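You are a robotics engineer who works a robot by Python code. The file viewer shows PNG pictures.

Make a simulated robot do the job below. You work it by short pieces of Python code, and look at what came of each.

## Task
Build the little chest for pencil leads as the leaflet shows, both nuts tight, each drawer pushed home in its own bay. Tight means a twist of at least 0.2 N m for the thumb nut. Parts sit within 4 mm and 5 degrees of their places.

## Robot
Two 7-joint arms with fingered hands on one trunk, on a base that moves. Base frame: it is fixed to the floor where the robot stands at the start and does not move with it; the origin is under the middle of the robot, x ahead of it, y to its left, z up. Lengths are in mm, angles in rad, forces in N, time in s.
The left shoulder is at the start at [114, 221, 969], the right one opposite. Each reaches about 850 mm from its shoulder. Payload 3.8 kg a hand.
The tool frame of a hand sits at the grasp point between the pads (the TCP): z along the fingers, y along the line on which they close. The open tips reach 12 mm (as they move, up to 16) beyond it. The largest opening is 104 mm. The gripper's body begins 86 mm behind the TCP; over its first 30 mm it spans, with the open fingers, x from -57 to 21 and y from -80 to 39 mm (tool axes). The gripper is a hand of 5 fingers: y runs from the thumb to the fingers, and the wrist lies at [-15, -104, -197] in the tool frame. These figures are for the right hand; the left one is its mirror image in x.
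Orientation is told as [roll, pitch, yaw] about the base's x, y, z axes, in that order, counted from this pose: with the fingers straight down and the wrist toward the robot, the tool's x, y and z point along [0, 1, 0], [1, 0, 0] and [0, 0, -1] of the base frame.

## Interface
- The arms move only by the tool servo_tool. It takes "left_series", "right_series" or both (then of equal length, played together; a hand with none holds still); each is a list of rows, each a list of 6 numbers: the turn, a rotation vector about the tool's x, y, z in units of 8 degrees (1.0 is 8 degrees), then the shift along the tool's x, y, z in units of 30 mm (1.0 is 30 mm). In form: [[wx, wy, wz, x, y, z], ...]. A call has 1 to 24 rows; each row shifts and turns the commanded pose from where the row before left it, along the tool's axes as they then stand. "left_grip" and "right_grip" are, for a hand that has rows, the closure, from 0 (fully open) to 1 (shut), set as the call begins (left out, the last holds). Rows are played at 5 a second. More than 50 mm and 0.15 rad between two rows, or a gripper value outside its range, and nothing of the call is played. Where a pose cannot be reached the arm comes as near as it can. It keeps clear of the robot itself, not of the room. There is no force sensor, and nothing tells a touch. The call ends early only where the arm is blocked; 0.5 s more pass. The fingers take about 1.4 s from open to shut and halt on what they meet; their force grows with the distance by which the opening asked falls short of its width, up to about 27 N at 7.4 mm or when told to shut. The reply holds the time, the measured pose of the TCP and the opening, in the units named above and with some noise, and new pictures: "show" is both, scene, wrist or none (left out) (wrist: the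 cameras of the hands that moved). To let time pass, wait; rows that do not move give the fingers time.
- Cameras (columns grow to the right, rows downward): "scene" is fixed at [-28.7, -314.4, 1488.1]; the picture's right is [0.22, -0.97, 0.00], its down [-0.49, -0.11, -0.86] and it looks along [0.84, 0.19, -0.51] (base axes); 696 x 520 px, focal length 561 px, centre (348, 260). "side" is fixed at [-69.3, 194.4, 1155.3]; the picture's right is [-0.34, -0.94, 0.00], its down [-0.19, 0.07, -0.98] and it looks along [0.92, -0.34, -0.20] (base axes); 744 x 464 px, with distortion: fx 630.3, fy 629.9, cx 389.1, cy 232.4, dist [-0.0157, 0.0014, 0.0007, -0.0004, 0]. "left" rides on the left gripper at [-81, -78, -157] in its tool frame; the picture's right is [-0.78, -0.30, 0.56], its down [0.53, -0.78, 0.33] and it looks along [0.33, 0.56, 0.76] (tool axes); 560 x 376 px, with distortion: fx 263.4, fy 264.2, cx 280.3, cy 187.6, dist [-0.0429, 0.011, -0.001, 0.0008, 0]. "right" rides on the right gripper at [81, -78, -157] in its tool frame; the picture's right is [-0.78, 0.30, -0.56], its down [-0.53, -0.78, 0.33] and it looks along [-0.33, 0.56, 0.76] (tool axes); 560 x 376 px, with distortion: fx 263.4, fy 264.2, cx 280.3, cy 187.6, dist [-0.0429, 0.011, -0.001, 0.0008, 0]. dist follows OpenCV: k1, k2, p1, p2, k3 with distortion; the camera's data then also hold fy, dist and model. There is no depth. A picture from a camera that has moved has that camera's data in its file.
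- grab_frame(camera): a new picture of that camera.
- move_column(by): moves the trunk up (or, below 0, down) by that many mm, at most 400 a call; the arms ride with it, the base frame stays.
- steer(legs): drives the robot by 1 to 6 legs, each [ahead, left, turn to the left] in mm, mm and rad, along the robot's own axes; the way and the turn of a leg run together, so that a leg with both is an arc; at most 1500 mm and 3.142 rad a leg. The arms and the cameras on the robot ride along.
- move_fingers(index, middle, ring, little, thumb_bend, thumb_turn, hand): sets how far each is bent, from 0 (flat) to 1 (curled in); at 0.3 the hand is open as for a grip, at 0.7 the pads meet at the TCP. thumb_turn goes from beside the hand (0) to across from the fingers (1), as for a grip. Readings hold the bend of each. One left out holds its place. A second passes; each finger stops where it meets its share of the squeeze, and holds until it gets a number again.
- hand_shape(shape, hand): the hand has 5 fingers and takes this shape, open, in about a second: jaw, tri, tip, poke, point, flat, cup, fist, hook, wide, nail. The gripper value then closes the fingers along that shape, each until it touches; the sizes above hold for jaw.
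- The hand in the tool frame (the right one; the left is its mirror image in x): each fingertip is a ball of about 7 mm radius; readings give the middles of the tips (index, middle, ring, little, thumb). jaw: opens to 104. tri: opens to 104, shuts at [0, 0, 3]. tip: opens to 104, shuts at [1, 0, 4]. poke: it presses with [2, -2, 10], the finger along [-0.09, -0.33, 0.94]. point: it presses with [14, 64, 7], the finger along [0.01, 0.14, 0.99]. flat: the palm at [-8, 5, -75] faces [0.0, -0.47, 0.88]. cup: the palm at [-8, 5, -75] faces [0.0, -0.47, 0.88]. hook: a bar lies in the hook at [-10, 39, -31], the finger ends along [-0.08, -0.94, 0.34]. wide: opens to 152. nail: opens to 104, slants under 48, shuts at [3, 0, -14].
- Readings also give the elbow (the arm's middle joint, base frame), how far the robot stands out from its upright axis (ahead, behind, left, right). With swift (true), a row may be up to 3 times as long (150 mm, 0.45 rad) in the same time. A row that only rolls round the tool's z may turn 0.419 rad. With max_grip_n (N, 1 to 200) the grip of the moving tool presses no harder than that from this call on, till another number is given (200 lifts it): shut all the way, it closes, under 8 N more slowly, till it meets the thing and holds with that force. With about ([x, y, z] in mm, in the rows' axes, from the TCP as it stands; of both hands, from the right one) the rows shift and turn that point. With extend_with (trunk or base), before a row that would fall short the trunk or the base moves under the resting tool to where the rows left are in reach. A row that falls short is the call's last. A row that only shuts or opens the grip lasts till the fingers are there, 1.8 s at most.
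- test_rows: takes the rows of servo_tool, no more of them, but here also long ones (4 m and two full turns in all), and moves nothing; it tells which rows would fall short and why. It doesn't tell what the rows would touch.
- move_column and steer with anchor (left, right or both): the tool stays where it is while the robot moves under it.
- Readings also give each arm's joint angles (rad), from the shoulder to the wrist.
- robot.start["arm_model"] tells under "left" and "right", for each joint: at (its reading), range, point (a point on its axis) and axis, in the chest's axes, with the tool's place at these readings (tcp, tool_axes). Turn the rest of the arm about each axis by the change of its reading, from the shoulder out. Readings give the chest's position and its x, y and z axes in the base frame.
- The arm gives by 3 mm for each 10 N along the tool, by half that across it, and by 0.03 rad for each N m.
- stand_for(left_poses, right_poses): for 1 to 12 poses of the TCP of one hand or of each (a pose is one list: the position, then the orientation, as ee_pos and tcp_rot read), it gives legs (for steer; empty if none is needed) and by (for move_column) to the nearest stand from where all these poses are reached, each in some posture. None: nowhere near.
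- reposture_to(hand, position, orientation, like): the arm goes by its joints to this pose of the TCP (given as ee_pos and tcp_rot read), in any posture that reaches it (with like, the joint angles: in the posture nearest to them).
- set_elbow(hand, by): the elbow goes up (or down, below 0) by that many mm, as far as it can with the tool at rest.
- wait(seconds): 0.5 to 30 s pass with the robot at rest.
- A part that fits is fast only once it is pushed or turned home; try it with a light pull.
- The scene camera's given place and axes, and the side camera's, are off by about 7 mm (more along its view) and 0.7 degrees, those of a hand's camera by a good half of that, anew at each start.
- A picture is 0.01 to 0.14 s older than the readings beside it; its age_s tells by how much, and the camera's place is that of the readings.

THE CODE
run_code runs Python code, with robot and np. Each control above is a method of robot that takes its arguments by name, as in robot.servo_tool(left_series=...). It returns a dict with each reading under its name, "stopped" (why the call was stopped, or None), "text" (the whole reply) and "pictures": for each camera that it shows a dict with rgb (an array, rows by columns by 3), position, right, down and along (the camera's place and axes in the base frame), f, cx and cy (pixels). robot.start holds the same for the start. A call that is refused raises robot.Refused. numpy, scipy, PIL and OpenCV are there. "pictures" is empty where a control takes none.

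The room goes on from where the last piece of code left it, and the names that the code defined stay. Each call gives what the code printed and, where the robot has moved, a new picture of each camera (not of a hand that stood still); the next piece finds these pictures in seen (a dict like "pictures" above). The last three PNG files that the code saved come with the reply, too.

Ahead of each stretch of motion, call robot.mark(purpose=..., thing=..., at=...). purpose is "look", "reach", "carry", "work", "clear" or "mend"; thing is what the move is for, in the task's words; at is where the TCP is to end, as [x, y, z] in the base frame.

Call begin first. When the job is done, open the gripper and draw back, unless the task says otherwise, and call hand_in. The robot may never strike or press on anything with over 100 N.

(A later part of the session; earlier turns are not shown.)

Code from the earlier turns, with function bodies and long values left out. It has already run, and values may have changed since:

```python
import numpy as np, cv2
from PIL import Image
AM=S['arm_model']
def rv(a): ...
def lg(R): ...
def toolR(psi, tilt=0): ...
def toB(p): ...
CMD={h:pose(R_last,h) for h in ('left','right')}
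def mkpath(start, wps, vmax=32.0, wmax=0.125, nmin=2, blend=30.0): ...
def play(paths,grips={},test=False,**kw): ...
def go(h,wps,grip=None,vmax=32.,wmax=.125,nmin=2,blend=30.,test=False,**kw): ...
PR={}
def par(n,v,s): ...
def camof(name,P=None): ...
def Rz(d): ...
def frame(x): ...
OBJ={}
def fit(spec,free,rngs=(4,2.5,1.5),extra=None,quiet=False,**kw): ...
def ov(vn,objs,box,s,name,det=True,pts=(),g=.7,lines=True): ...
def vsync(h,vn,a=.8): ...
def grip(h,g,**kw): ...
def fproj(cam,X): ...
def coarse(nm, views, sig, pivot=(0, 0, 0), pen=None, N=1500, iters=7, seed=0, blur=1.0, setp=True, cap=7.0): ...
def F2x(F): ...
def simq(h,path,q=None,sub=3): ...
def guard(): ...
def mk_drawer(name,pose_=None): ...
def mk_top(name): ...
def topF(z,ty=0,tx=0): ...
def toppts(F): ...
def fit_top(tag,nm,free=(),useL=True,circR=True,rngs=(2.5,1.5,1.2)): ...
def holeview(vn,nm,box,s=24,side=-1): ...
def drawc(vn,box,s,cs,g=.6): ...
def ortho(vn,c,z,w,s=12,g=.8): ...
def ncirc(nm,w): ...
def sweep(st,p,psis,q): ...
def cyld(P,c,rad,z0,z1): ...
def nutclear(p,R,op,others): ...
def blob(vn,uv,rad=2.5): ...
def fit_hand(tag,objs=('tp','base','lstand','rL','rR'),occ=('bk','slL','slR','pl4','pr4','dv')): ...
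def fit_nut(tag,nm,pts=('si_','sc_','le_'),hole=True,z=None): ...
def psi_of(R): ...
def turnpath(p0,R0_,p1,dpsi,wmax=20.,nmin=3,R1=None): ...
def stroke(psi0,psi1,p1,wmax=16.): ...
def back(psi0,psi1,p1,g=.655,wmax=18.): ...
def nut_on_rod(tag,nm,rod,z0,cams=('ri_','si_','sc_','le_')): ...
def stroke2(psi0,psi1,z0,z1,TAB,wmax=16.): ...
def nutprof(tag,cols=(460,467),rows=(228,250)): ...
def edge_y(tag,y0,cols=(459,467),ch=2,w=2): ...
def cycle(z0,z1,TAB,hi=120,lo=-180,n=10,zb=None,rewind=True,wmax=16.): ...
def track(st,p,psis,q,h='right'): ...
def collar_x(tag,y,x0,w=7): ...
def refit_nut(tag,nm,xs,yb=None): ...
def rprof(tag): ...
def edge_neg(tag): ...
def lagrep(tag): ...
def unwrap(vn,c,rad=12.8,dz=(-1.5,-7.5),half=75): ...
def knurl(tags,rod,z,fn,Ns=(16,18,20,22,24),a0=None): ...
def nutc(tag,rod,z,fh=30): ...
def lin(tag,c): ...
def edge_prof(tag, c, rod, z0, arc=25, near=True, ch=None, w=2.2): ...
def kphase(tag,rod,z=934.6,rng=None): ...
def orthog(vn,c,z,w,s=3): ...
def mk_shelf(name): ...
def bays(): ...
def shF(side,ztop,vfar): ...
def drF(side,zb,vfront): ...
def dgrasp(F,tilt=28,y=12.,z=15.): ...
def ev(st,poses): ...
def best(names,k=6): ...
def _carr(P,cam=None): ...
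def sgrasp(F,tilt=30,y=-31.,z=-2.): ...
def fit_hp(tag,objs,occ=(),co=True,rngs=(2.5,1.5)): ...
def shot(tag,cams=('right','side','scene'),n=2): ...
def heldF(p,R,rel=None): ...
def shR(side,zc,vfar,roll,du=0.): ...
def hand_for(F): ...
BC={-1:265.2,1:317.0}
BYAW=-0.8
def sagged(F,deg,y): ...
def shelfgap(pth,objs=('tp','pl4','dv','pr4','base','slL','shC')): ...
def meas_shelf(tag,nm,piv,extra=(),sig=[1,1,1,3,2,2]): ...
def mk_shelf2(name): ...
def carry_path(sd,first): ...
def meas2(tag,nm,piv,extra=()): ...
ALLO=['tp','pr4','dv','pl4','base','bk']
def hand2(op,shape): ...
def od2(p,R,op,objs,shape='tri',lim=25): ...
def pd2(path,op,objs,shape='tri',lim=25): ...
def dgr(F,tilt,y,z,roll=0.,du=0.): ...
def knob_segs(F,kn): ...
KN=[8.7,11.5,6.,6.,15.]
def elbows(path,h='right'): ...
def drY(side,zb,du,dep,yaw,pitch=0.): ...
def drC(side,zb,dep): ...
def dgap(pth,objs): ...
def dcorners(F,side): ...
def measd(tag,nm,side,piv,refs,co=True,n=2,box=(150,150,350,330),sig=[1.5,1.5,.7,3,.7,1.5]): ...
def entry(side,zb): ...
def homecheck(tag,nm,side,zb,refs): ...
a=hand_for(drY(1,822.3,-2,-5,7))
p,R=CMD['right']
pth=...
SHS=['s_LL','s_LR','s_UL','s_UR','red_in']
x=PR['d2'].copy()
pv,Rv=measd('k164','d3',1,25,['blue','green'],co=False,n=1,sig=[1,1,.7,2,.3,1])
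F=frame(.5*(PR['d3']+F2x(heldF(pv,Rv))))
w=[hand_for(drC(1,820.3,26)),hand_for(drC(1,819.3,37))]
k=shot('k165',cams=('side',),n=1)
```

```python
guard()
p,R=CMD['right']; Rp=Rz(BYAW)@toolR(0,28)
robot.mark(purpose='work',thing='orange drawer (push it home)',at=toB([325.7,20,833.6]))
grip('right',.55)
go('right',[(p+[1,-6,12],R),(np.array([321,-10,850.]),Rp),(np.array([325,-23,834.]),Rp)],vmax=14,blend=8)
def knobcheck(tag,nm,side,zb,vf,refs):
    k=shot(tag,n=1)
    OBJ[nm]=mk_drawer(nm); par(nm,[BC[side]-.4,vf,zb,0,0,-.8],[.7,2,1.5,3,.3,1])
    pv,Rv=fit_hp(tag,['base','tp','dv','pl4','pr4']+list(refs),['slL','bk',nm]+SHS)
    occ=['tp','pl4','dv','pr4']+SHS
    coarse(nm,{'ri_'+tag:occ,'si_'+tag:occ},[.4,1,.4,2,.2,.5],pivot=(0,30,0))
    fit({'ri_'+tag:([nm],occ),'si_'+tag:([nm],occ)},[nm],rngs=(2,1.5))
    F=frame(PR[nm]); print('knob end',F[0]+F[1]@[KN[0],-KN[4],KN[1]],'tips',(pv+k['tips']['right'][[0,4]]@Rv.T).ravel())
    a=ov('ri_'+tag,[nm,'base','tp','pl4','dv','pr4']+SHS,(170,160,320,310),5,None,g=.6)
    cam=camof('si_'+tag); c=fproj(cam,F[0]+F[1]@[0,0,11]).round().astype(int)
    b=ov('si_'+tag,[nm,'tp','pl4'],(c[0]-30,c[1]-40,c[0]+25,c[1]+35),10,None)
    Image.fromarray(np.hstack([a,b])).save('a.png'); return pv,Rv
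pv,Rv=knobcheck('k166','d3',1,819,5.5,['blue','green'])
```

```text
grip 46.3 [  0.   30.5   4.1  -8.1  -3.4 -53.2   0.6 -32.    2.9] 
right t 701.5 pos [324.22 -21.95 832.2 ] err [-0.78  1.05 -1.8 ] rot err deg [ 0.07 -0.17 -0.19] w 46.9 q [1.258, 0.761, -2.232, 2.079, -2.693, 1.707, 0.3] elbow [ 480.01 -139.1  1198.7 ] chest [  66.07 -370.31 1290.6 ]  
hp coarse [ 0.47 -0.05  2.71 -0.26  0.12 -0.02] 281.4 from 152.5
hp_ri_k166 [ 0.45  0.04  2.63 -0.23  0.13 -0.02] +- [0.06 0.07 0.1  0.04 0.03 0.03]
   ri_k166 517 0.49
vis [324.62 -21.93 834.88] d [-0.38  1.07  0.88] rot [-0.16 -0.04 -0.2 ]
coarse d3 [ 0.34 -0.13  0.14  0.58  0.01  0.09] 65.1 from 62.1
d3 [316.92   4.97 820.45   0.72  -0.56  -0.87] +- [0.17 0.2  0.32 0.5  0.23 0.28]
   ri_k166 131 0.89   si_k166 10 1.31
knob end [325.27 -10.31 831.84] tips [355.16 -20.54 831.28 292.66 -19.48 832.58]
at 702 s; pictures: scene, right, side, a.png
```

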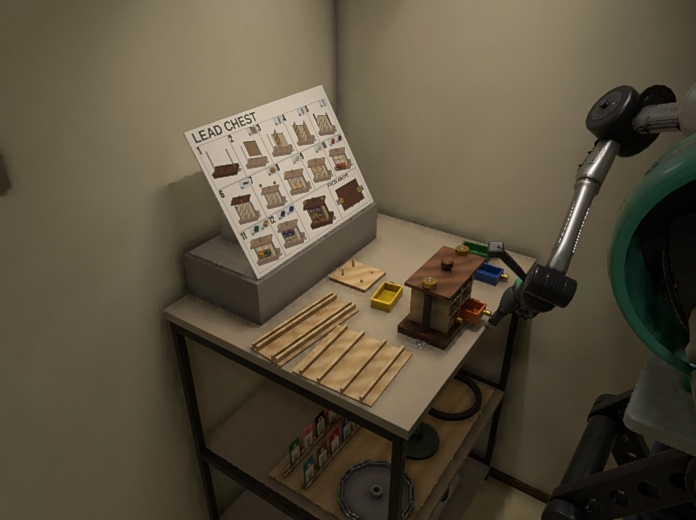

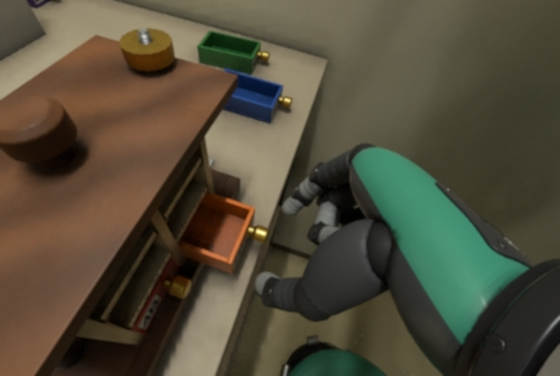

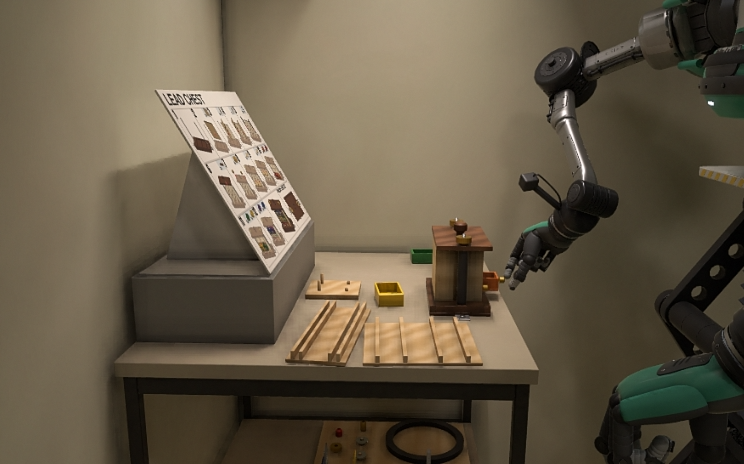

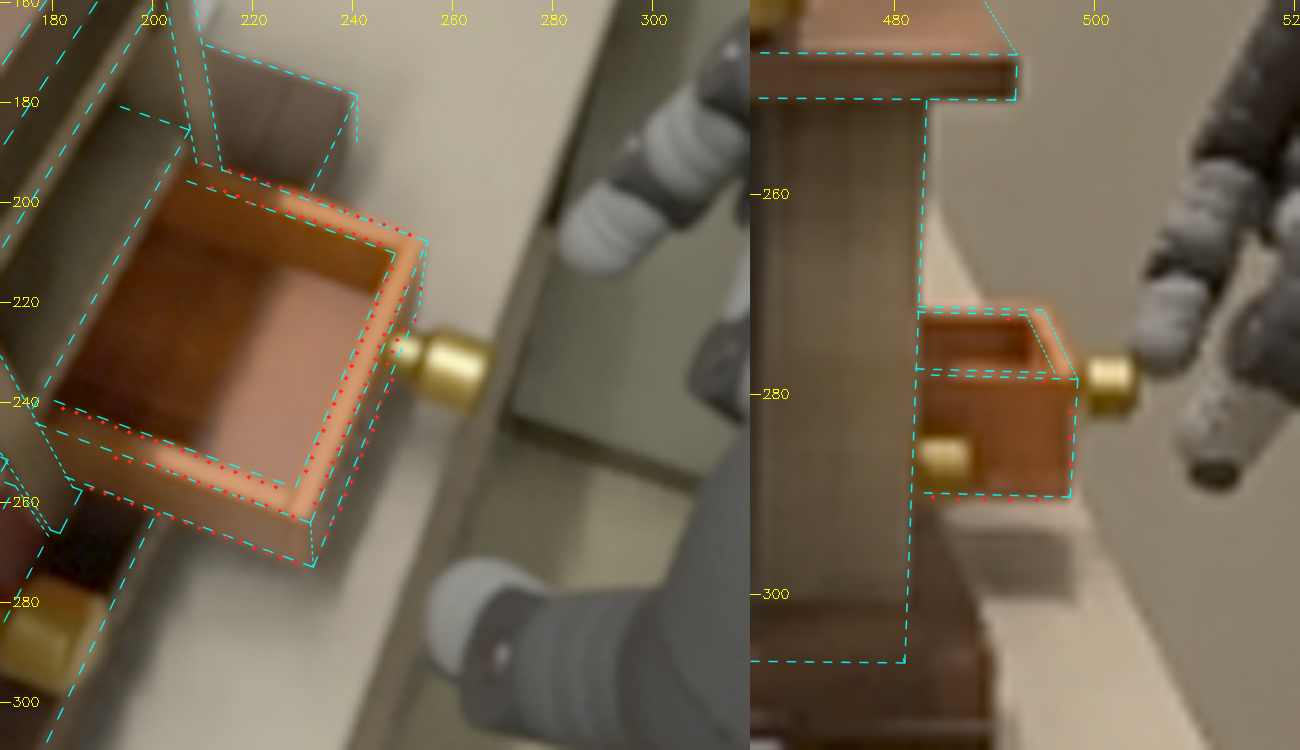

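```python
guard()
vsync('right','ri_k166',.9)
def pushhome(side,zb,vend):
    p,R=CMD['right']; u0=BC[side]+KN[0]; s0=(np.array([u0-.6,p[1]+.3,zb+15.3]),R)
    pth=[(.5*(p+s0[0]),R),s0,s0]+mkpath(s0,[(np.array([u0,vend,zb+15.3]),R)],vmax=8)
    play({'right':pth},{'right':.97})
pushhome(1,818.8,22.3)
pv,Rv=homecheck('k167','orange_in',1,818.8,['blue','green'])
```

```text
right t 706.0 pos [326.44  20.95 833.3 ] err [ 0.74 -1.35 -0.8 ] rot err deg [ 0.16 -0.13 -0.06] w 2.8 q [1.288, 0.733, -2.187, 1.969, -2.641, 1.639, 0.215] elbow [ 474.02 -131.63 1199.7 ] chest [  65.65 -371.75 1290.5 ]  
hp coarse [-0.41 -0.23  1.8  -0.45  0.26  0.12] 237.0 from 217.3
hp_ri_k167 [-0.66 -0.16  1.67 -0.37  0.02 -0.06] +- [0.2  0.12 0.15 0.08 0.05 0.05]
   ri_k167 179 0.49
vis [325.76  20.83 834.97] d [ 0.06 -1.47  0.87] rot [-0.1  -0.14 -0.04]
tips [334.52  23.74 831.75 315.77  20.72 831.62] [  1.2   8.7   4.3  -1.8 -10.    2.8]
at 707 s; pictures: scene, right, side, a.png
```

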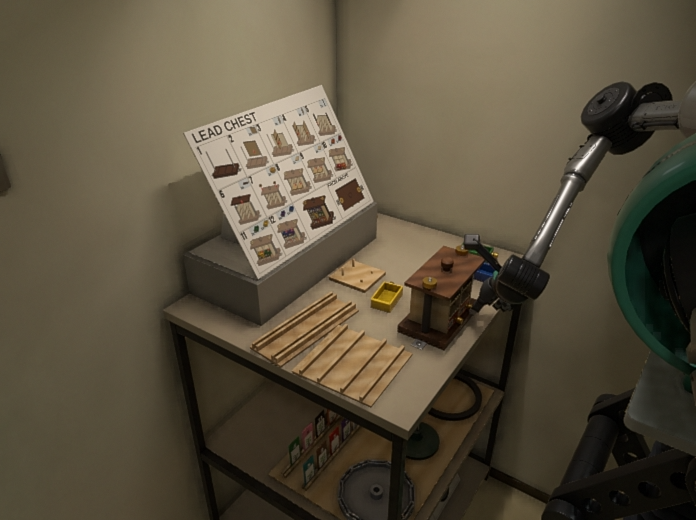

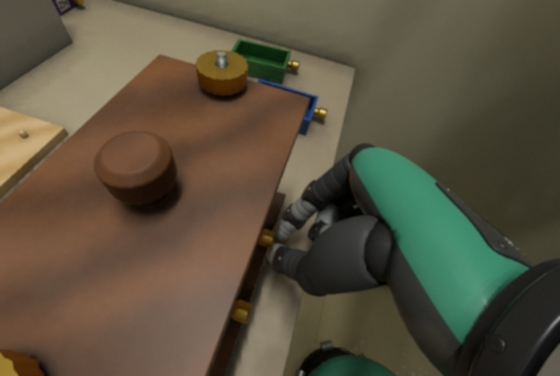

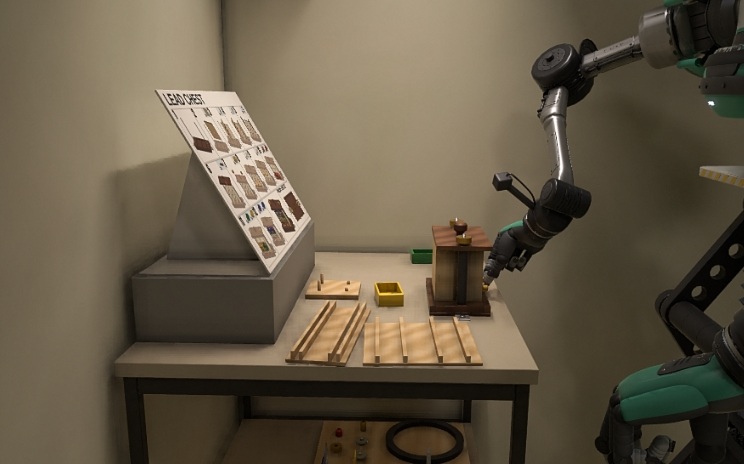

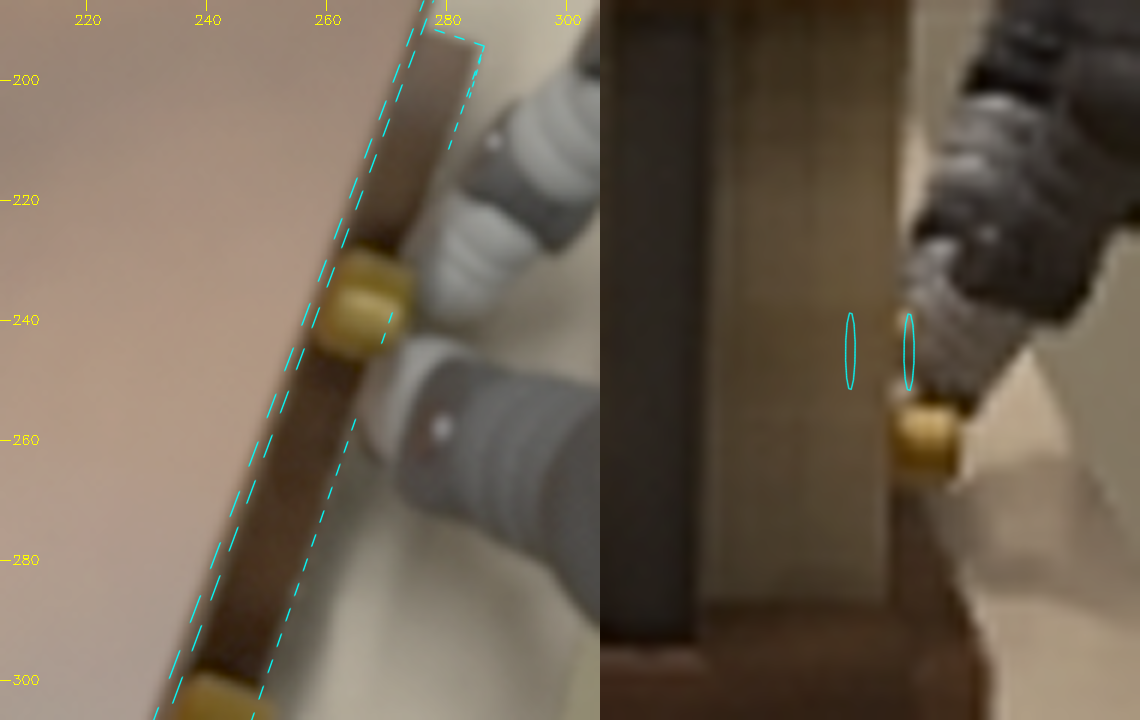

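```python
guard()
SHS=['s_LL','s_LR','s_UL','s_UR','red_in','orange_in']
PR['red_in'][1]=42.4; PR['orange_in'][1]=41.8; PR['yellow'][2]=801.7
p,R=CMD['right']
w0=(p+[10,-27,6],R)
robot.mark(purpose='clear',thing='orange drawer',at=toB(w0[0]))
go('right',[w0],vmax=16)
k=shot('k168',cams=('right',),n=1)
for tl,ro in ((14,3),(18,3)):
    gY=dgr(frame(PR['yellow']),tl,20,15.5,ro); hov=(gY[0]+[0,0,20],gY[1])
    pth=mkpath(CMD['right'],[(np.array([450,-5,864.]),toolR(8,20)),(np.array([455,150,872.]),toolR(45,14)),(np.array([400,208,868.]),toolR(80,13)),(gY[0]+[12,2,40],gY[1]),hov],vmax=32,wmax=.125,blend=35)
    print(tl,ro,gY[0],len(pth),pd2(pth+[gY],55,ALLO+['yellow','blue','green'],'tip'),max(e[1] for e in elbows(pth)),[e[2] for e in elbows(pth+[gY])][-6:])
    t=play({'right':pth+[gY]},test=True)
    print([od2(*dgr(drF(-1,851.8,vf),tl,20,15.5,ro),42,ALLO,'tip',10) for vf in (4,8,12)])
```

```text
right t 707.7 pos [336.84  -5.16 841.2 ] err [ 1.14 -0.46  1.1 ] rot err deg [ 0.38 -0.2   0.11] w 2.0 q [1.29, 0.798, -2.222, 2.068, -2.686, 1.672, 0.25] elbow [ 489.16 -141.88 1208.1 ] chest [  66.26 -371.1  1291.3 ]  
14 3 [303.34 204.17 820.69] 19 {'yellow': (5.2, 19), 'tp': (17.6, 19), 'table': (7.4, 19)} 567 [0.0, 0.0, 0.15, 0.23, 0.21, 0.27]
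every row is in reach
right fingertips at the last pose, as now bent (base frame): [[960.0, -177.0, 816.0], [979.0, -190.0, 864.0], [996.0, -198.0, 867.0], [1008.0, -201.0, 872.0], [958.0, -194.0, 817.0]]
[{'tp': 6.7}, {'tp': 3.2, 'dv': 6.2, 'pl4': 7.6}, {'tp': -0.8, 'dv': 2.2, 'pl4': 3.6}]
18 3 [303.58 204.2  820.62] 19 {'yellow': (5.3, 19), 'tp': (16.3, 19), 'table': (7.5, 19)} 567 [0.0, 0.0, 0.0, 0.0, 0.0, 0.0]
every row is in reach
right fingertips at the last pose, as now bent (base frame): [[960.0, -177.0, 816.0], [982.0, -191.0, 863.0], [999.0, -199.0, 865.0], [1011.0, -202.0, 868.0], [958.0, -193.0, 817.0]]
[{'tp': 9.7}, {'tp': 6.1, 'dv': 6.2, 'pl4': 7.6}, {'tp': 2.7, 'dv': 2.2, 'pl4': 3.6}]
at 708 s; pictures: scene, right, side
```

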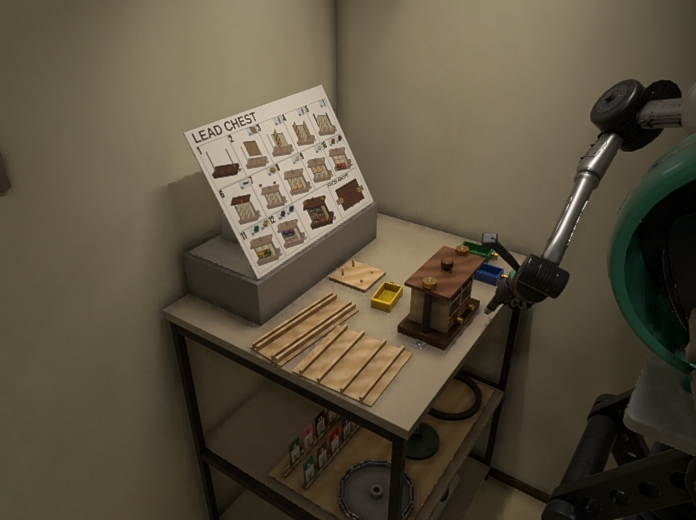

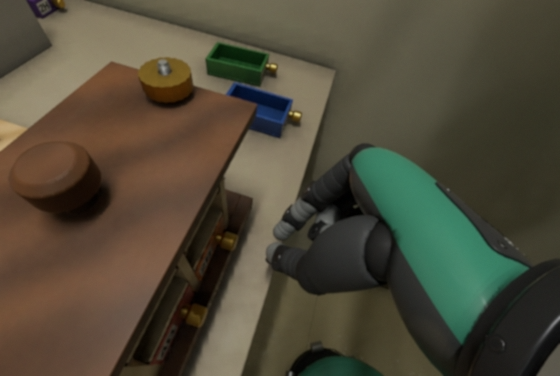

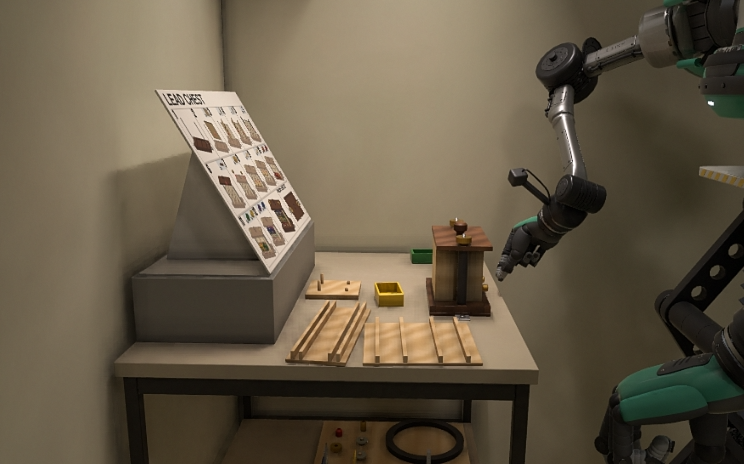

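```python
guard()
gY=dgr(frame(PR['yellow']),16,20,15.5,3); hov=(gY[0]+[0,0,20],gY[1])
pth=mkpath(CMD['right'],[(np.array([450,-5,864.]),toolR(6,20)),(np.array([455,150,872.]),toolR(35,12)),(np.array([395,208,868.]),toolR(72,10)),(gY[0]+[12,2,40],Rz(-4)@gY[1]@rv([0,-.05,0])),hov],vmax=32,wmax=.125,blend=35)
print(AM['right']['lo'],AM['right']['hi'])
Q=simq('right',pth+[gY]); print(Q.round(2)); print(pd2(pth+[gY],55,ALLO+['yellow','blue','green'],'tip'))
t=play({'right':pth+[gY]},test=True)
```

```text
[-1.15 -0.4  -2.57  0.03 -2.86 -2.01 -3.  ] [2.97 2.57 2.57 2.51 2.86 2.01 3.  ]
[[ 1.32  0.84 -2.24  2.08 -2.69  1.63  0.2   0.  ]
 [ 1.38  0.94 -2.28  2.11 -2.71  1.57  0.11  0.  ]
 [ 1.44  1.06 -2.32  2.13 -2.73  1.49 -0.    0.  ]
 [ 1.5   1.15 -2.35  2.13 -2.74  1.41 -0.13  0.  ]
 [ 1.55  1.19 -2.36  2.09 -2.73  1.33 -0.26  0.  ]
 [ 1.58  1.17 -2.35  2.02 -2.7   1.25 -0.39  0.  ]
 [ 1.61  1.12 -2.34  1.94 -2.66  1.16 -0.52  0.  ]
 [ 1.63  1.07 -2.34  1.84 -2.61  1.06 -0.65  0.  ]
 [ 1.64  1.02 -2.34  1.74 -2.56  0.96 -0.78  0.  ]
 [ 1.65  0.98 -2.34  1.67 -2.53  0.87 -0.89  0.  ]
 [ 1.65  0.95 -2.35  1.63 -2.52  0.78 -0.98  0.  ]
 [ 1.66  0.92 -2.36  1.59 -2.52  0.7  -1.07  0.  ]
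 [ 1.66  0.89 -2.38  1.55 -2.5   0.6  -1.16  0.  ]
 [ 1.67  0.85 -2.4   1.5  -2.47  0.5  -1.26  0.  ]
 [ 1.68  0.8  -2.44  1.45 -2.41  0.4  -1.36  0.  ]
 [ 1.7   0.74 -2.49  1.42 -2.34  0.29 -1.45  0.  ]
 [ 1.73  0.67 -2.57  1.4  -2.24  0.18 -1.54  0.  ]
 [ 1.7   0.62 -2.57  1.35 -1.82  0.09 -2.    0.  ]
 [ 1.58  0.68 -2.38  1.3  -1.39  0.15 -2.6   0.  ]
 [ 1.48  0.71 -2.23  1.26 -1.3   0.2  -2.8   0.  ]
 [ 1.4   0.69 -2.17  1.19 -1.27  0.2  -2.87  0.  ]]
{'yellow': (5.2, 20), 'tp': (17.0, 20), 'table': (7.4, 20)}
every row is in reach
right fingertips at the last pose, as now bent (base frame): [[960.0, -177.0, 816.0], [981.0, -190.0, 864.0], [998.0, -198.0, 866.0], [1010.0, -202.0, 870.0], [958.0, -193.0, 817.0]]
at 708 s; pictures: scene, side
```

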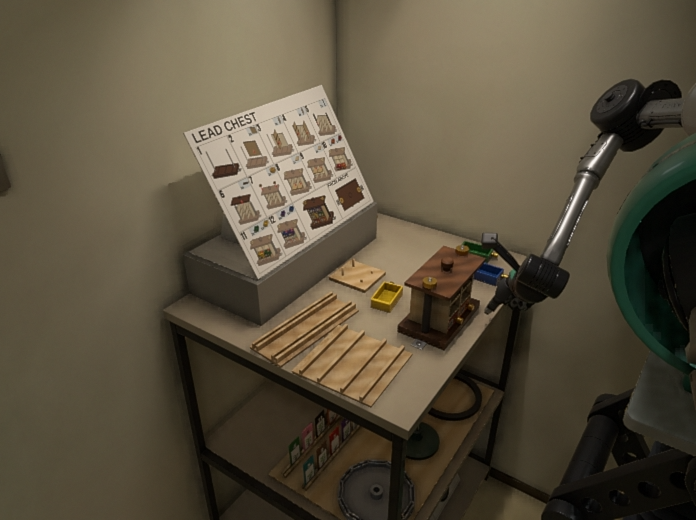

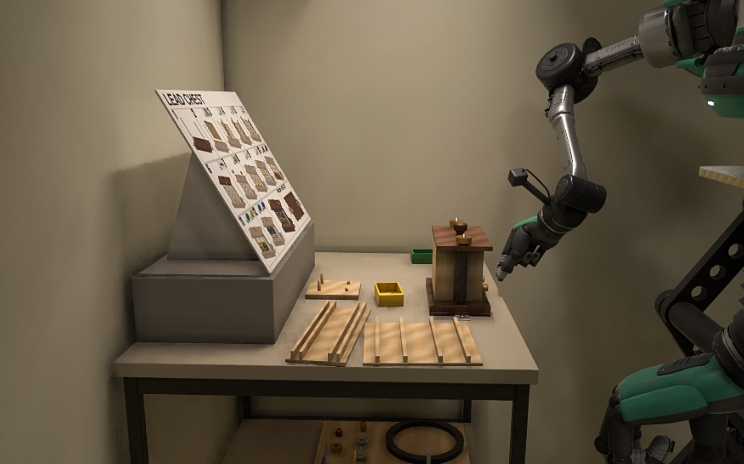

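```python
guard()
gY=dgr(frame(PR['yellow']),13,20,15.5,2); hov=(gY[0]+[0,0,20],gY[1])
pth=mkpath(CMD['right'],[(np.array([450,-5,864.]),toolR(6,20)),(np.array([455,150,872.]),toolR(38,12)),(np.array([395,208,868.]),toolR(76,9)),(gY[0]+[12,2,40],Rz(-2)@gY[1]@rv([0,-.05,0])),hov],vmax=30,wmax=.115,blend=35)
print(simq('right',pth+[gY])[-6:].round(2),pd2(pth+[gY],55,ALLO+['yellow','blue','green'],'tip'))
robot.mark(purpose='reach',thing='yellow drawer',at=toB(gY[0]))
play({'right':pth},{'right':.45})
k=shot('k169')
pv,Rv=fit_hp('k169',['yellow','carr','lstand','tp','base','bk'],[])
F=frame(PR['yellow']); tips=pv+k['tips']['right'][[0,4]]@Rv.T
print((tips-F[0])@F[1])
ov('ri_k169',['yellow','carr','lstand','tp','base','bk'],(0,0,560,376),2,'a.png')
ov('si_k169',['yellow','tp'],(350,160,510,310),6,'b.png');
```

```text
[[ 1.72  0.72 -2.53  1.42 -2.34  0.26 -1.48  0.  ]
 [ 1.73  0.66 -2.57  1.4  -2.27  0.19 -1.57  0.  ]
 [ 1.71  0.62 -2.57  1.36 -2.07  0.12 -1.8   0.  ]
 [ 1.68  0.59 -2.57  1.33 -1.76  0.07 -2.13  0.  ]
 [ 1.62  0.61 -2.49  1.3  -1.49  0.08 -2.45  0.  ]
 [ 1.53  0.61 -2.42  1.23 -1.46  0.08 -2.53  0.  ]] {'yellow': (5.4, 21), 'tp': (15.6, 21), 'bk': (23.0, 21), 'table': (7.9, 21)}
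right t 712.8 pos [302.74 202.55 840.2 ] err [-0.54 -1.55 -0.51] rot err deg [ 0.44 -0.35  0.17] w 55.0 q [1.433, 0.749, -2.135, 1.307, -1.768, 0.248, -2.44] elbow [ 479.2  -121.79 1237.4 ] chest [  66.34 -370.75 1292.  ]  
hp coarse [-2.33 -0.02  1.63  0.04 -0.19 -0.28] 307.4 from 220.8
hp_ri_k169 [-3.06  0.15  1.    0.13 -0.19 -0.28] +- [0.08 0.07 0.16 0.05 0.06 0.03]
   ri_k169 490 0.72
vis [301.7  203.41 840.6 ] d [-1.58 -0.69 -0.11] rot [ 0.73 -0.47 -0.22]
[[ 34.74  21.46  33.73]
 [-35.91  21.96  36.76]]
at 714 s; pictures: scene, right, side, a.png, b.png
```

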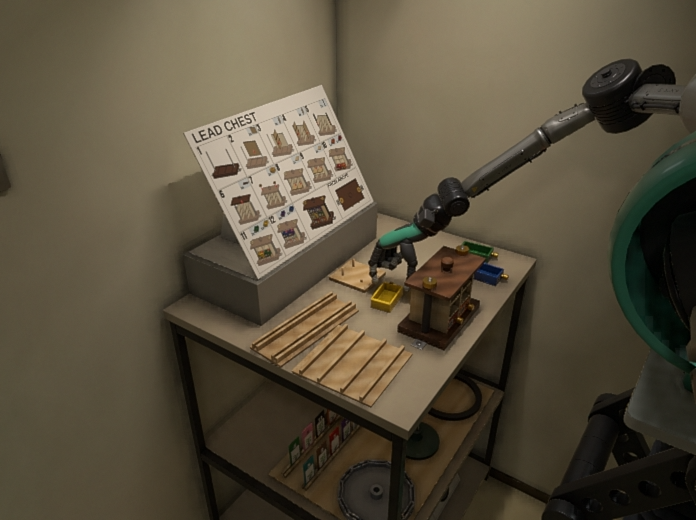

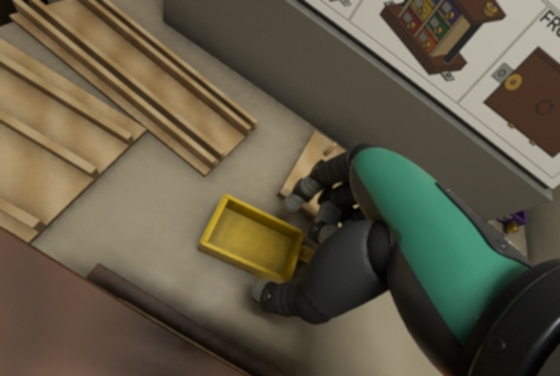

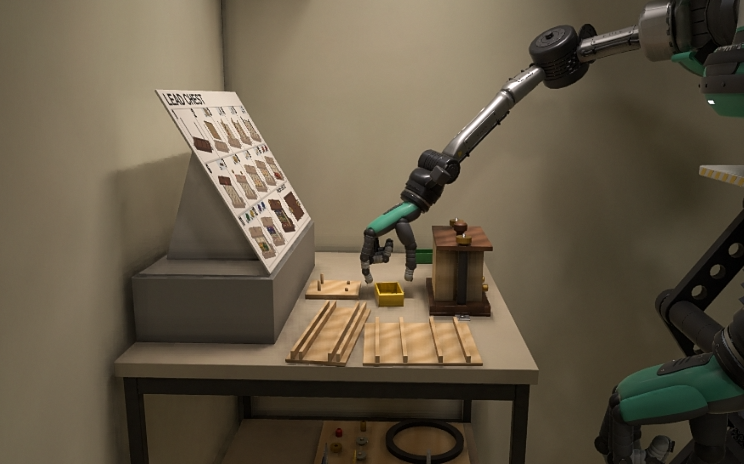

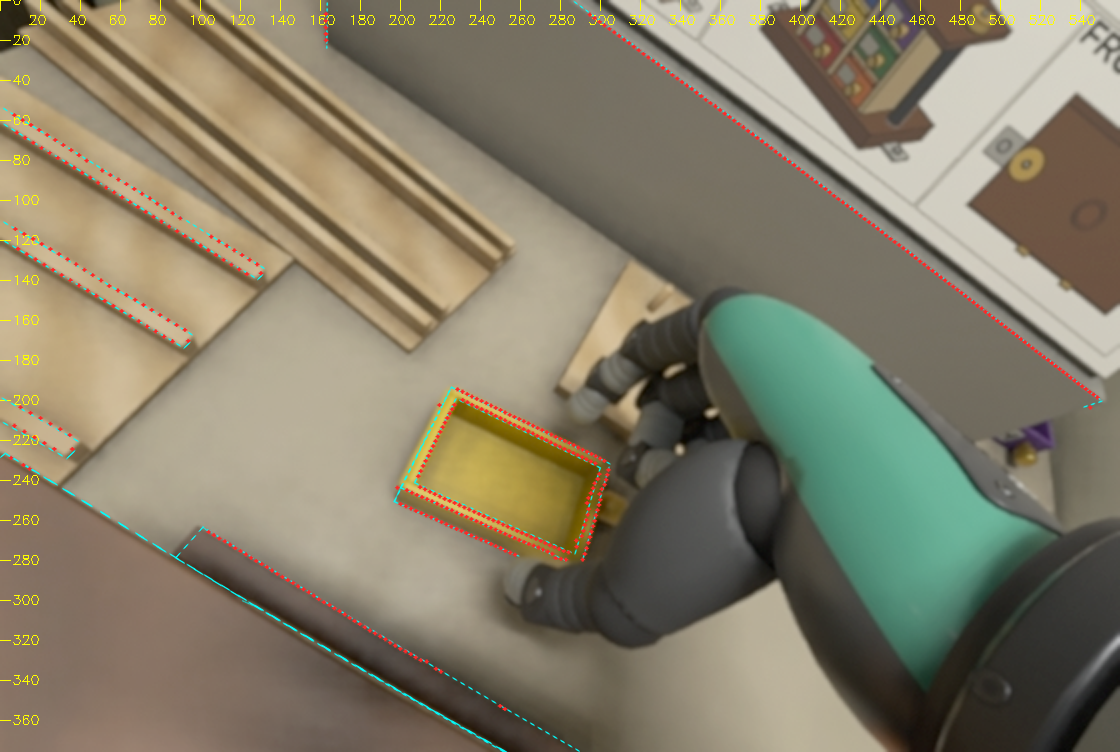

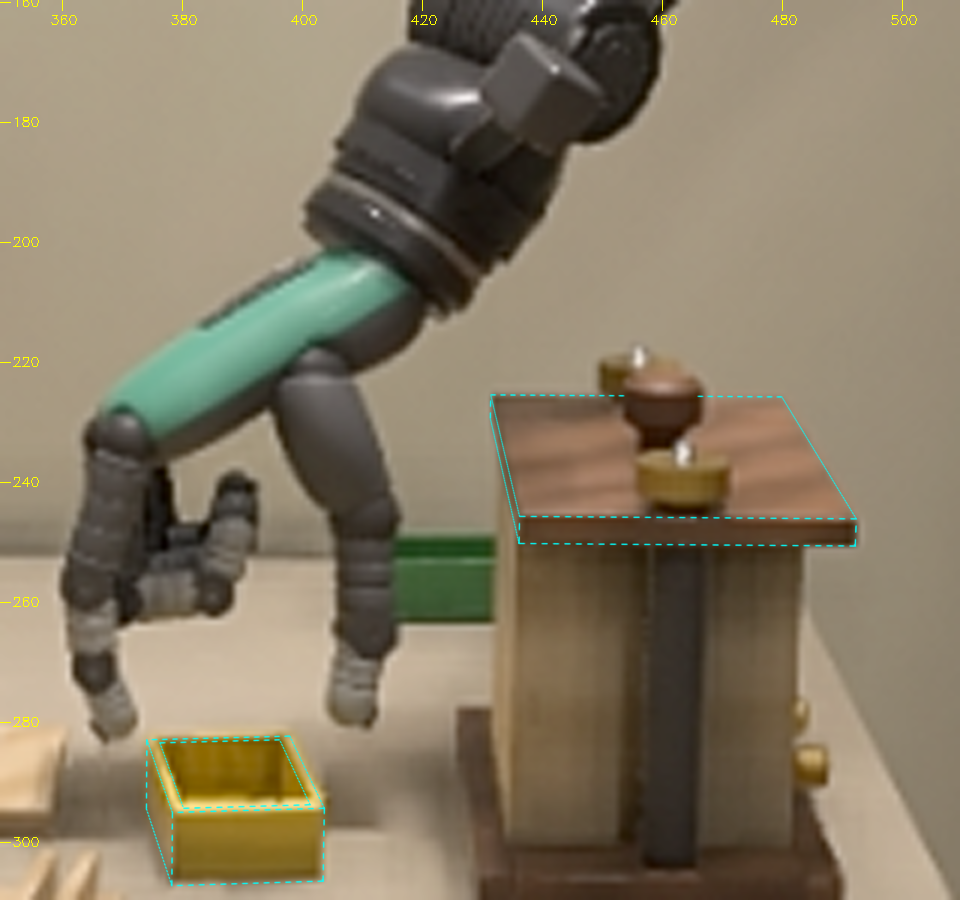

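```python
guard()
vsync('right','ri_k169',.8)
go('right',[(gY[0]+[0,0,.2],gY[1])],vmax=10)
grip('right',1.0,max_grip_n=16)
k=shot('k170',cams=('right','side'),n=1)
pv,Rv=fit_hp('k170',['carr','lstand','tp','base','bk'],['yellow'])
x=PR['yellow'].copy(); x[3:5]=0; par('d1',x,[3,2,.4,.05,.05,3])
fit({'ri_k170':(['d1'],[]),'si_k170':(['d1'],[])},['d1'],rngs=(2.5,1.5))
F=frame(PR['d1']); print((pv+k['tips']['right'][[0,4]]@Rv.T-F[0])@F[1])
REL=(Rv.T@(F[0]-pv),Rv.T@F[1]); vsync('right','ri_k170',.6)
ov('ri_k170',['d1'],(180,170,340,310),6,'a.png')
a=hand_for(drY(-1,854,-2,-6,7)); p,R=CMD['right']
pth=mkpath(CMD['right'],[(p+[4,2,32],R),(np.array([395,208,872.]),toolR(76,10)),(np.array([458,150,876.]),toolR(38,12)),(np.array([458,10,876.]),a[1]),(np.array([420,-42,875.]),a[1]),(np.array([a[0][0]+10,-38,a[0][2]+1]),a[1]),a],vmax=25,wmax=.1,blend=25)
print(a[0],len(pth),dgap(pth,ALLO+['blue','green']),pd2(pth,40,ALLO+['blue','green'],'tip'))
c=hand_for(drC(-1,851.6,37)); print(c[0],od2(*c,40,ALLO,'tip'))
play({'right':pth+[c]},test=True); print(max(e[1] for e in elbows(pth)))
```

```text
right t 714.7 pos [304.99 202.53 820.6 ] err [ 1.7  -1.57 -0.31] rot err deg [-0.73  0.18  0.15] w 55.0 q [1.379, 0.716, -2.121, 1.23, -1.613, 0.229, -2.595] elbow [ 472.44 -118.56 1221.5 ] chest [  66.16 -370.28 1291.9 ]  
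grip 39.6 [  0.5  26.    3.   -8.   -3.3 -52.9   0.4 -27.1   2.5] 
hp coarse [ 0.08  0.06  0.7   0.07  0.15 -0.19] 206.7 from 177.2
hp_ri_k170 [ 0.02 -0.13  1.26 -0.14  0.21 -0.19] +- [0.1  0.06 0.14 0.04 0.05 0.03]
   ri_k170 310 0.55
vis [304.99 202.72 821.76] d [ 1.71 -1.39  0.85] rot [-0.7   0.36  0.02]
d1 [323.12 205.26 802.13  -0.    -0.02  97.89] +- [0.08 0.16 0.16 0.05 0.05 0.17]
   ri_k170 183 0.96   si_k170 18 0.94
[[ 25.82  19.37  15.63]
 [-27.2   19.41  18.55]]
[269.85 -20.23 873.63] 29 {'tp': (38.6, 27), 'pr4': (24.0, 24), 'dv': (6.2, 28), 'pl4': (11.1, 28), 'base': (35.2, 28), 'blue': (32.1, 18)} {'tp': (24.5, 0), 'table': (19.6, 0)}
[264.88  25.13 871.23] {'tp': 4.4, 'dv': 8.4, 'pl4': 9.5}
every row is in reach
right fingertips at the last pose, as now bent (base frame): [[887.0, -346.0, 865.0], [854.0, -358.0, 923.0], [845.0, -374.0, 926.0], [840.0, -384.0, 928.0], [838.0, -328.0, 868.0]]
568
at 717 s; pictures: scene, right, side, a.png
```

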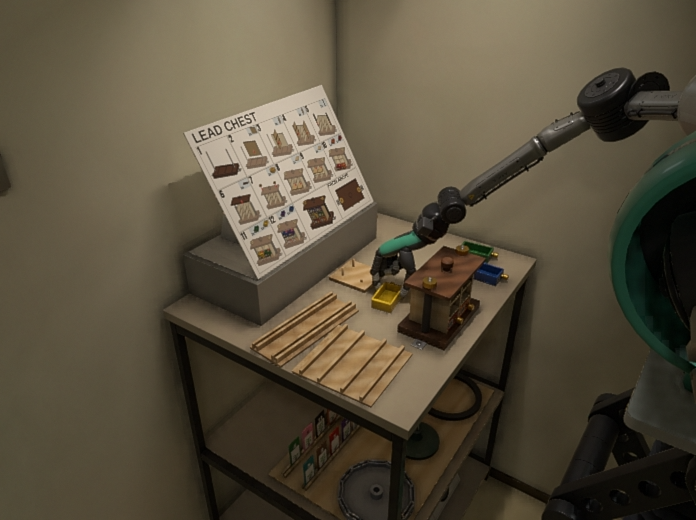

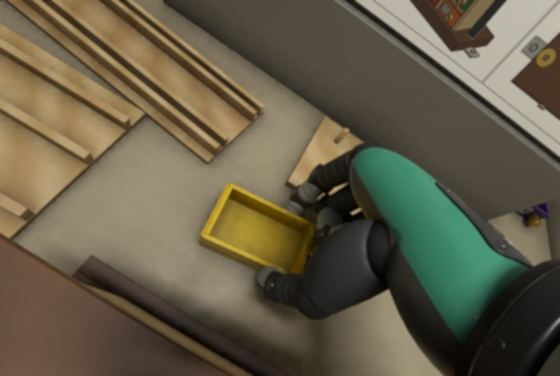

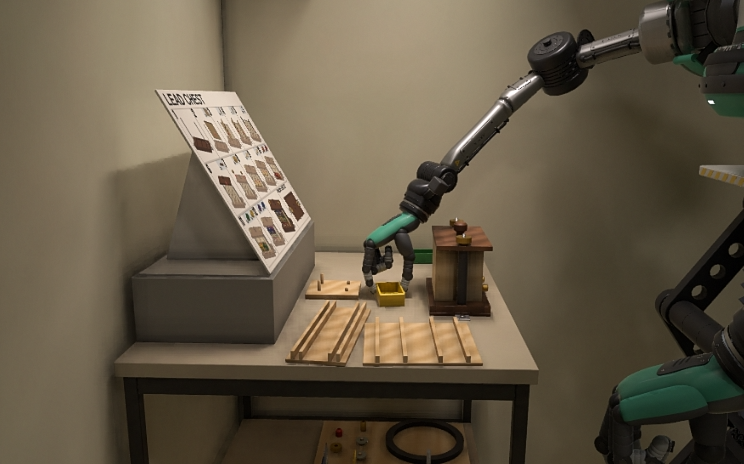

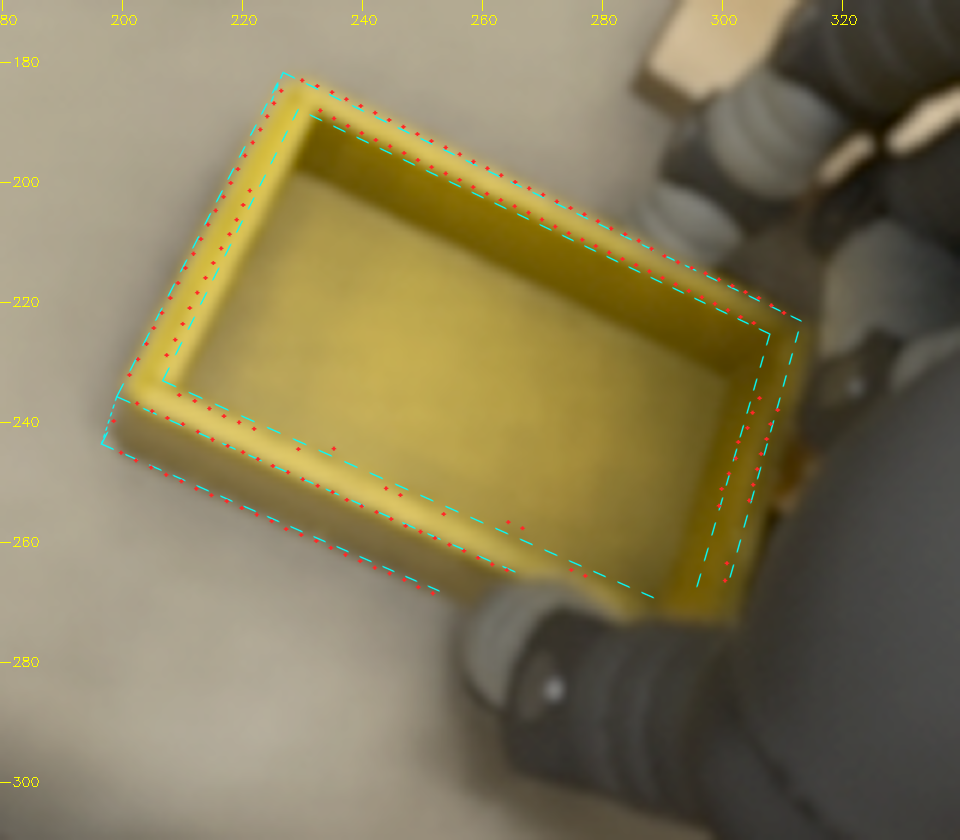

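```python
guard()
robot.mark(purpose='carry',thing='yellow drawer',at=toB(c[0]))
p,R=CMD['right']
go('right',[(p+[6,3,34],R)],vmax=12)
k=shot('k171',cams=('right','side'),n=1)
pv,Rv=fit_hp('k171',['carr','lstand','tp','base','bk'],[])
par('d2',F2x(heldF(pv,Rv)),[1.5,1.5,1,5,.5,1.5]); print(PR['d2'])
coarse('d2',{'ri_k171':[],'si_k171':[]},[.7,.7,.5,4,.5,1],pivot=(0,20,17))
fit({'ri_k171':(['d2'],[]),'si_k171':(['d2'],[])},['d2'],rngs=(2,1.5))
F=frame(PR['d2']); print((pv+k['tips']['right'][[0,4]]@Rv.T-F[0])@F[1])
ov('ri_k171',['d2'],(180,170,340,310),6,'a.png')
ov('si_k171',['d2'],(350,240,440,310),11,'b.png');
```

```text
right t 718.0 pos [312.04 207.09 855.5 ] err [1.73 0.82 0.08] rot err deg [-0.07 -0.11  0.08] w 39.4 q [1.449, 0.775, -2.107, 1.306, -1.606, 0.291, -2.609] elbow [ 486.68 -125.51 1246.2 ] chest [  66.11 -370.41 1291.9 ]  
hp coarse [-0.42 -0.19  0.26 -0.    0.   -0.15] 215.9 from 210.6
hp_ri_k171 [-0.6  -0.34  0.27  0.03  0.15 -0.15] +- [0.14 0.1  0.22 0.1  0.06 0.03]
   ri_k171 349 0.28
vis [311.5  206.73 855.67] d [1.19 0.46 0.25] rot [-0.05  0.15 -0.04]
[329.63 209.33 836.05  -0.03  -0.24  97.84]
coarse d2 [-0.37 -1.01  0.48  0.14 -0.23 -0.04] 118.4 from 107.5
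d2 [331.55 208.65 838.51  -1.86  -0.78  97.21] +- [0.13 0.19 0.32 0.36 0.26 0.19]
   ri_k171 201 0.88   si_k171 19 1.36
[[ 26.64  21.04  13.6 ]
 [-26.35  20.41  16.99]]
at 719 s; pictures: scene, right, side, a.png, b.png
```

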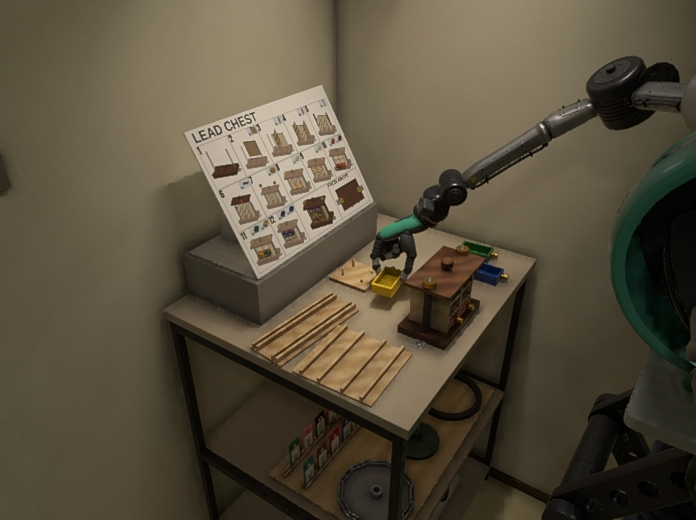

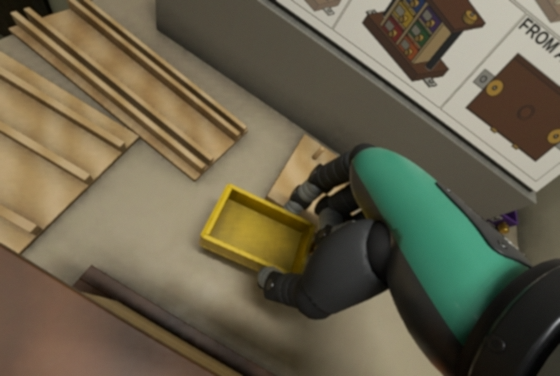

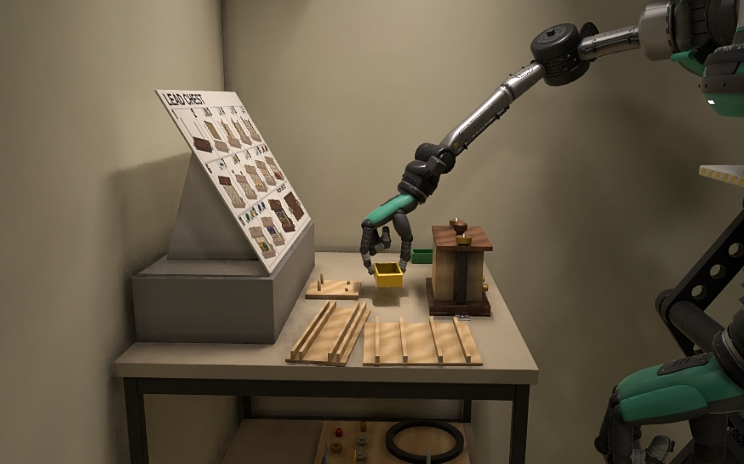

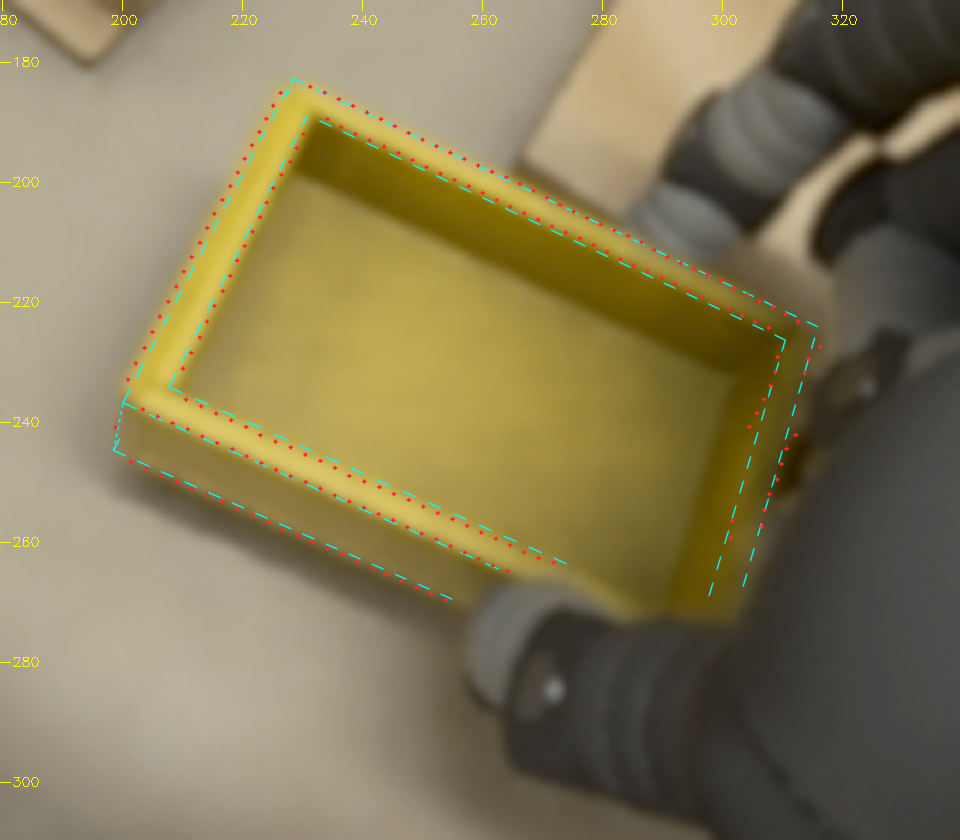

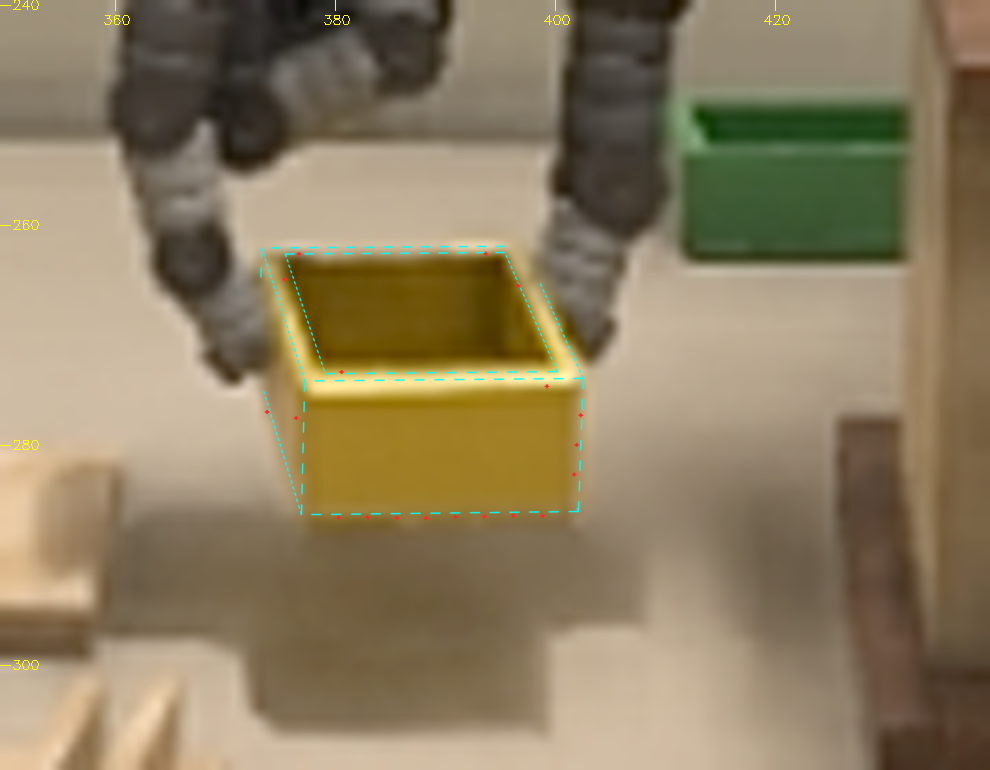

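```python
guard()
def dsag(F,deg,y,z=17):
    piv=F[0]+F[1]@[0,y,z]; R=F[1]@rv([np.radians(-deg),0,0]); return piv+R@(F[1].T@(F[0]-piv)),R
F=dsag(heldF(pv,Rv),1.5,20); F=(F[0]+F[1]@[0,-.5,.3],F[1]); REL=(Rv.T@(F[0]-pv),Rv.T@F[1])
a=hand_for(drY(-1,853.5,-2,-6,7)); p,R=CMD['right']
pth=mkpath(CMD['right'],[(np.array([395,208,872.]),toolR(76,10)),(np.array([458,150,876.]),toolR(38,12)),(np.array([458,10,876.]),a[1]),(np.array([420,-42,875.]),a[1]),(np.array([a[0][0]+10,-38,a[0][2]+1]),a[1]),a],vmax=28.5,wmax=.115,blend=25)
print(a[0],len(pth),dgap(pth,ALLO+['blue','green']),pd2(pth,40,ALLO+['blue','green'],'tip'))
play({'right':pth})
pv,Rv=measd('k172','d2',-1,20,['blue','green'],sig=[1,1,.6,2,.3,1])
```

```text
[269.81 -19.8  872.78] 24 {'tp': (39.1, 22), 'pr4': (24.7, 20), 'dv': (6.3, 23), 'pl4': (11.1, 23), 'base': (34.7, 23), 'blue': (32.4, 13)} {}
right t 723.8 pos [270.6  -19.04 870.1 ] err [ 0.8   0.76 -2.68] rot err deg [-0.01 -0.02  0.47] w 39.3 q [1.227, 0.771, -1.969, 2.143, -2.501, 1.77, -0.061] elbow [ 480.22 -140.52 1196.4 ] chest [  64.41 -370.72 1289.3 ]  
hp coarse [ 0.72 -0.1   1.29 -0.04  0.27 -0.02] 278.0 from 238.3
hp_ri_k172 [ 1.24  0.46  0.88 -0.16  0.18  0.05] +- [0.12 0.08 0.19 0.07 0.05 0.04]
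   ri_k172 217 0.64
vis [271.76 -18.77 871.18] d [ 1.95  1.03 -1.61] rot [-0.17  0.16  0.52]
pred [273.92 -37.44 851.94  -0.15   0.18   6.72]
coarse d2 [-0.28  0.15 -0.1  -1.16 -0.44 -0.11] 108.2 from 102.4
d2 [273.22 -37.93 853.06  -1.02  -0.43   6.16] +- [0.17 0.16 0.29 0.4  0.21 0.21]
   ri_k172 193 0.83   si_k172 23 0.77   sc_k172 17 1.3
tips [ 26.52  20.35  14.24 -26.46  19.75  17.7 ]
far corners (du,depth,z) Lbot [  1.34 -10.61 851.59] Ltop [  1.13 -10.24 873.69] Rbot [ -0.59  -5.5  851.92] Rtop [ -0.8   -5.13 874.02]
at 725 s; pictures: scene, right, side, a.png, b.png
```

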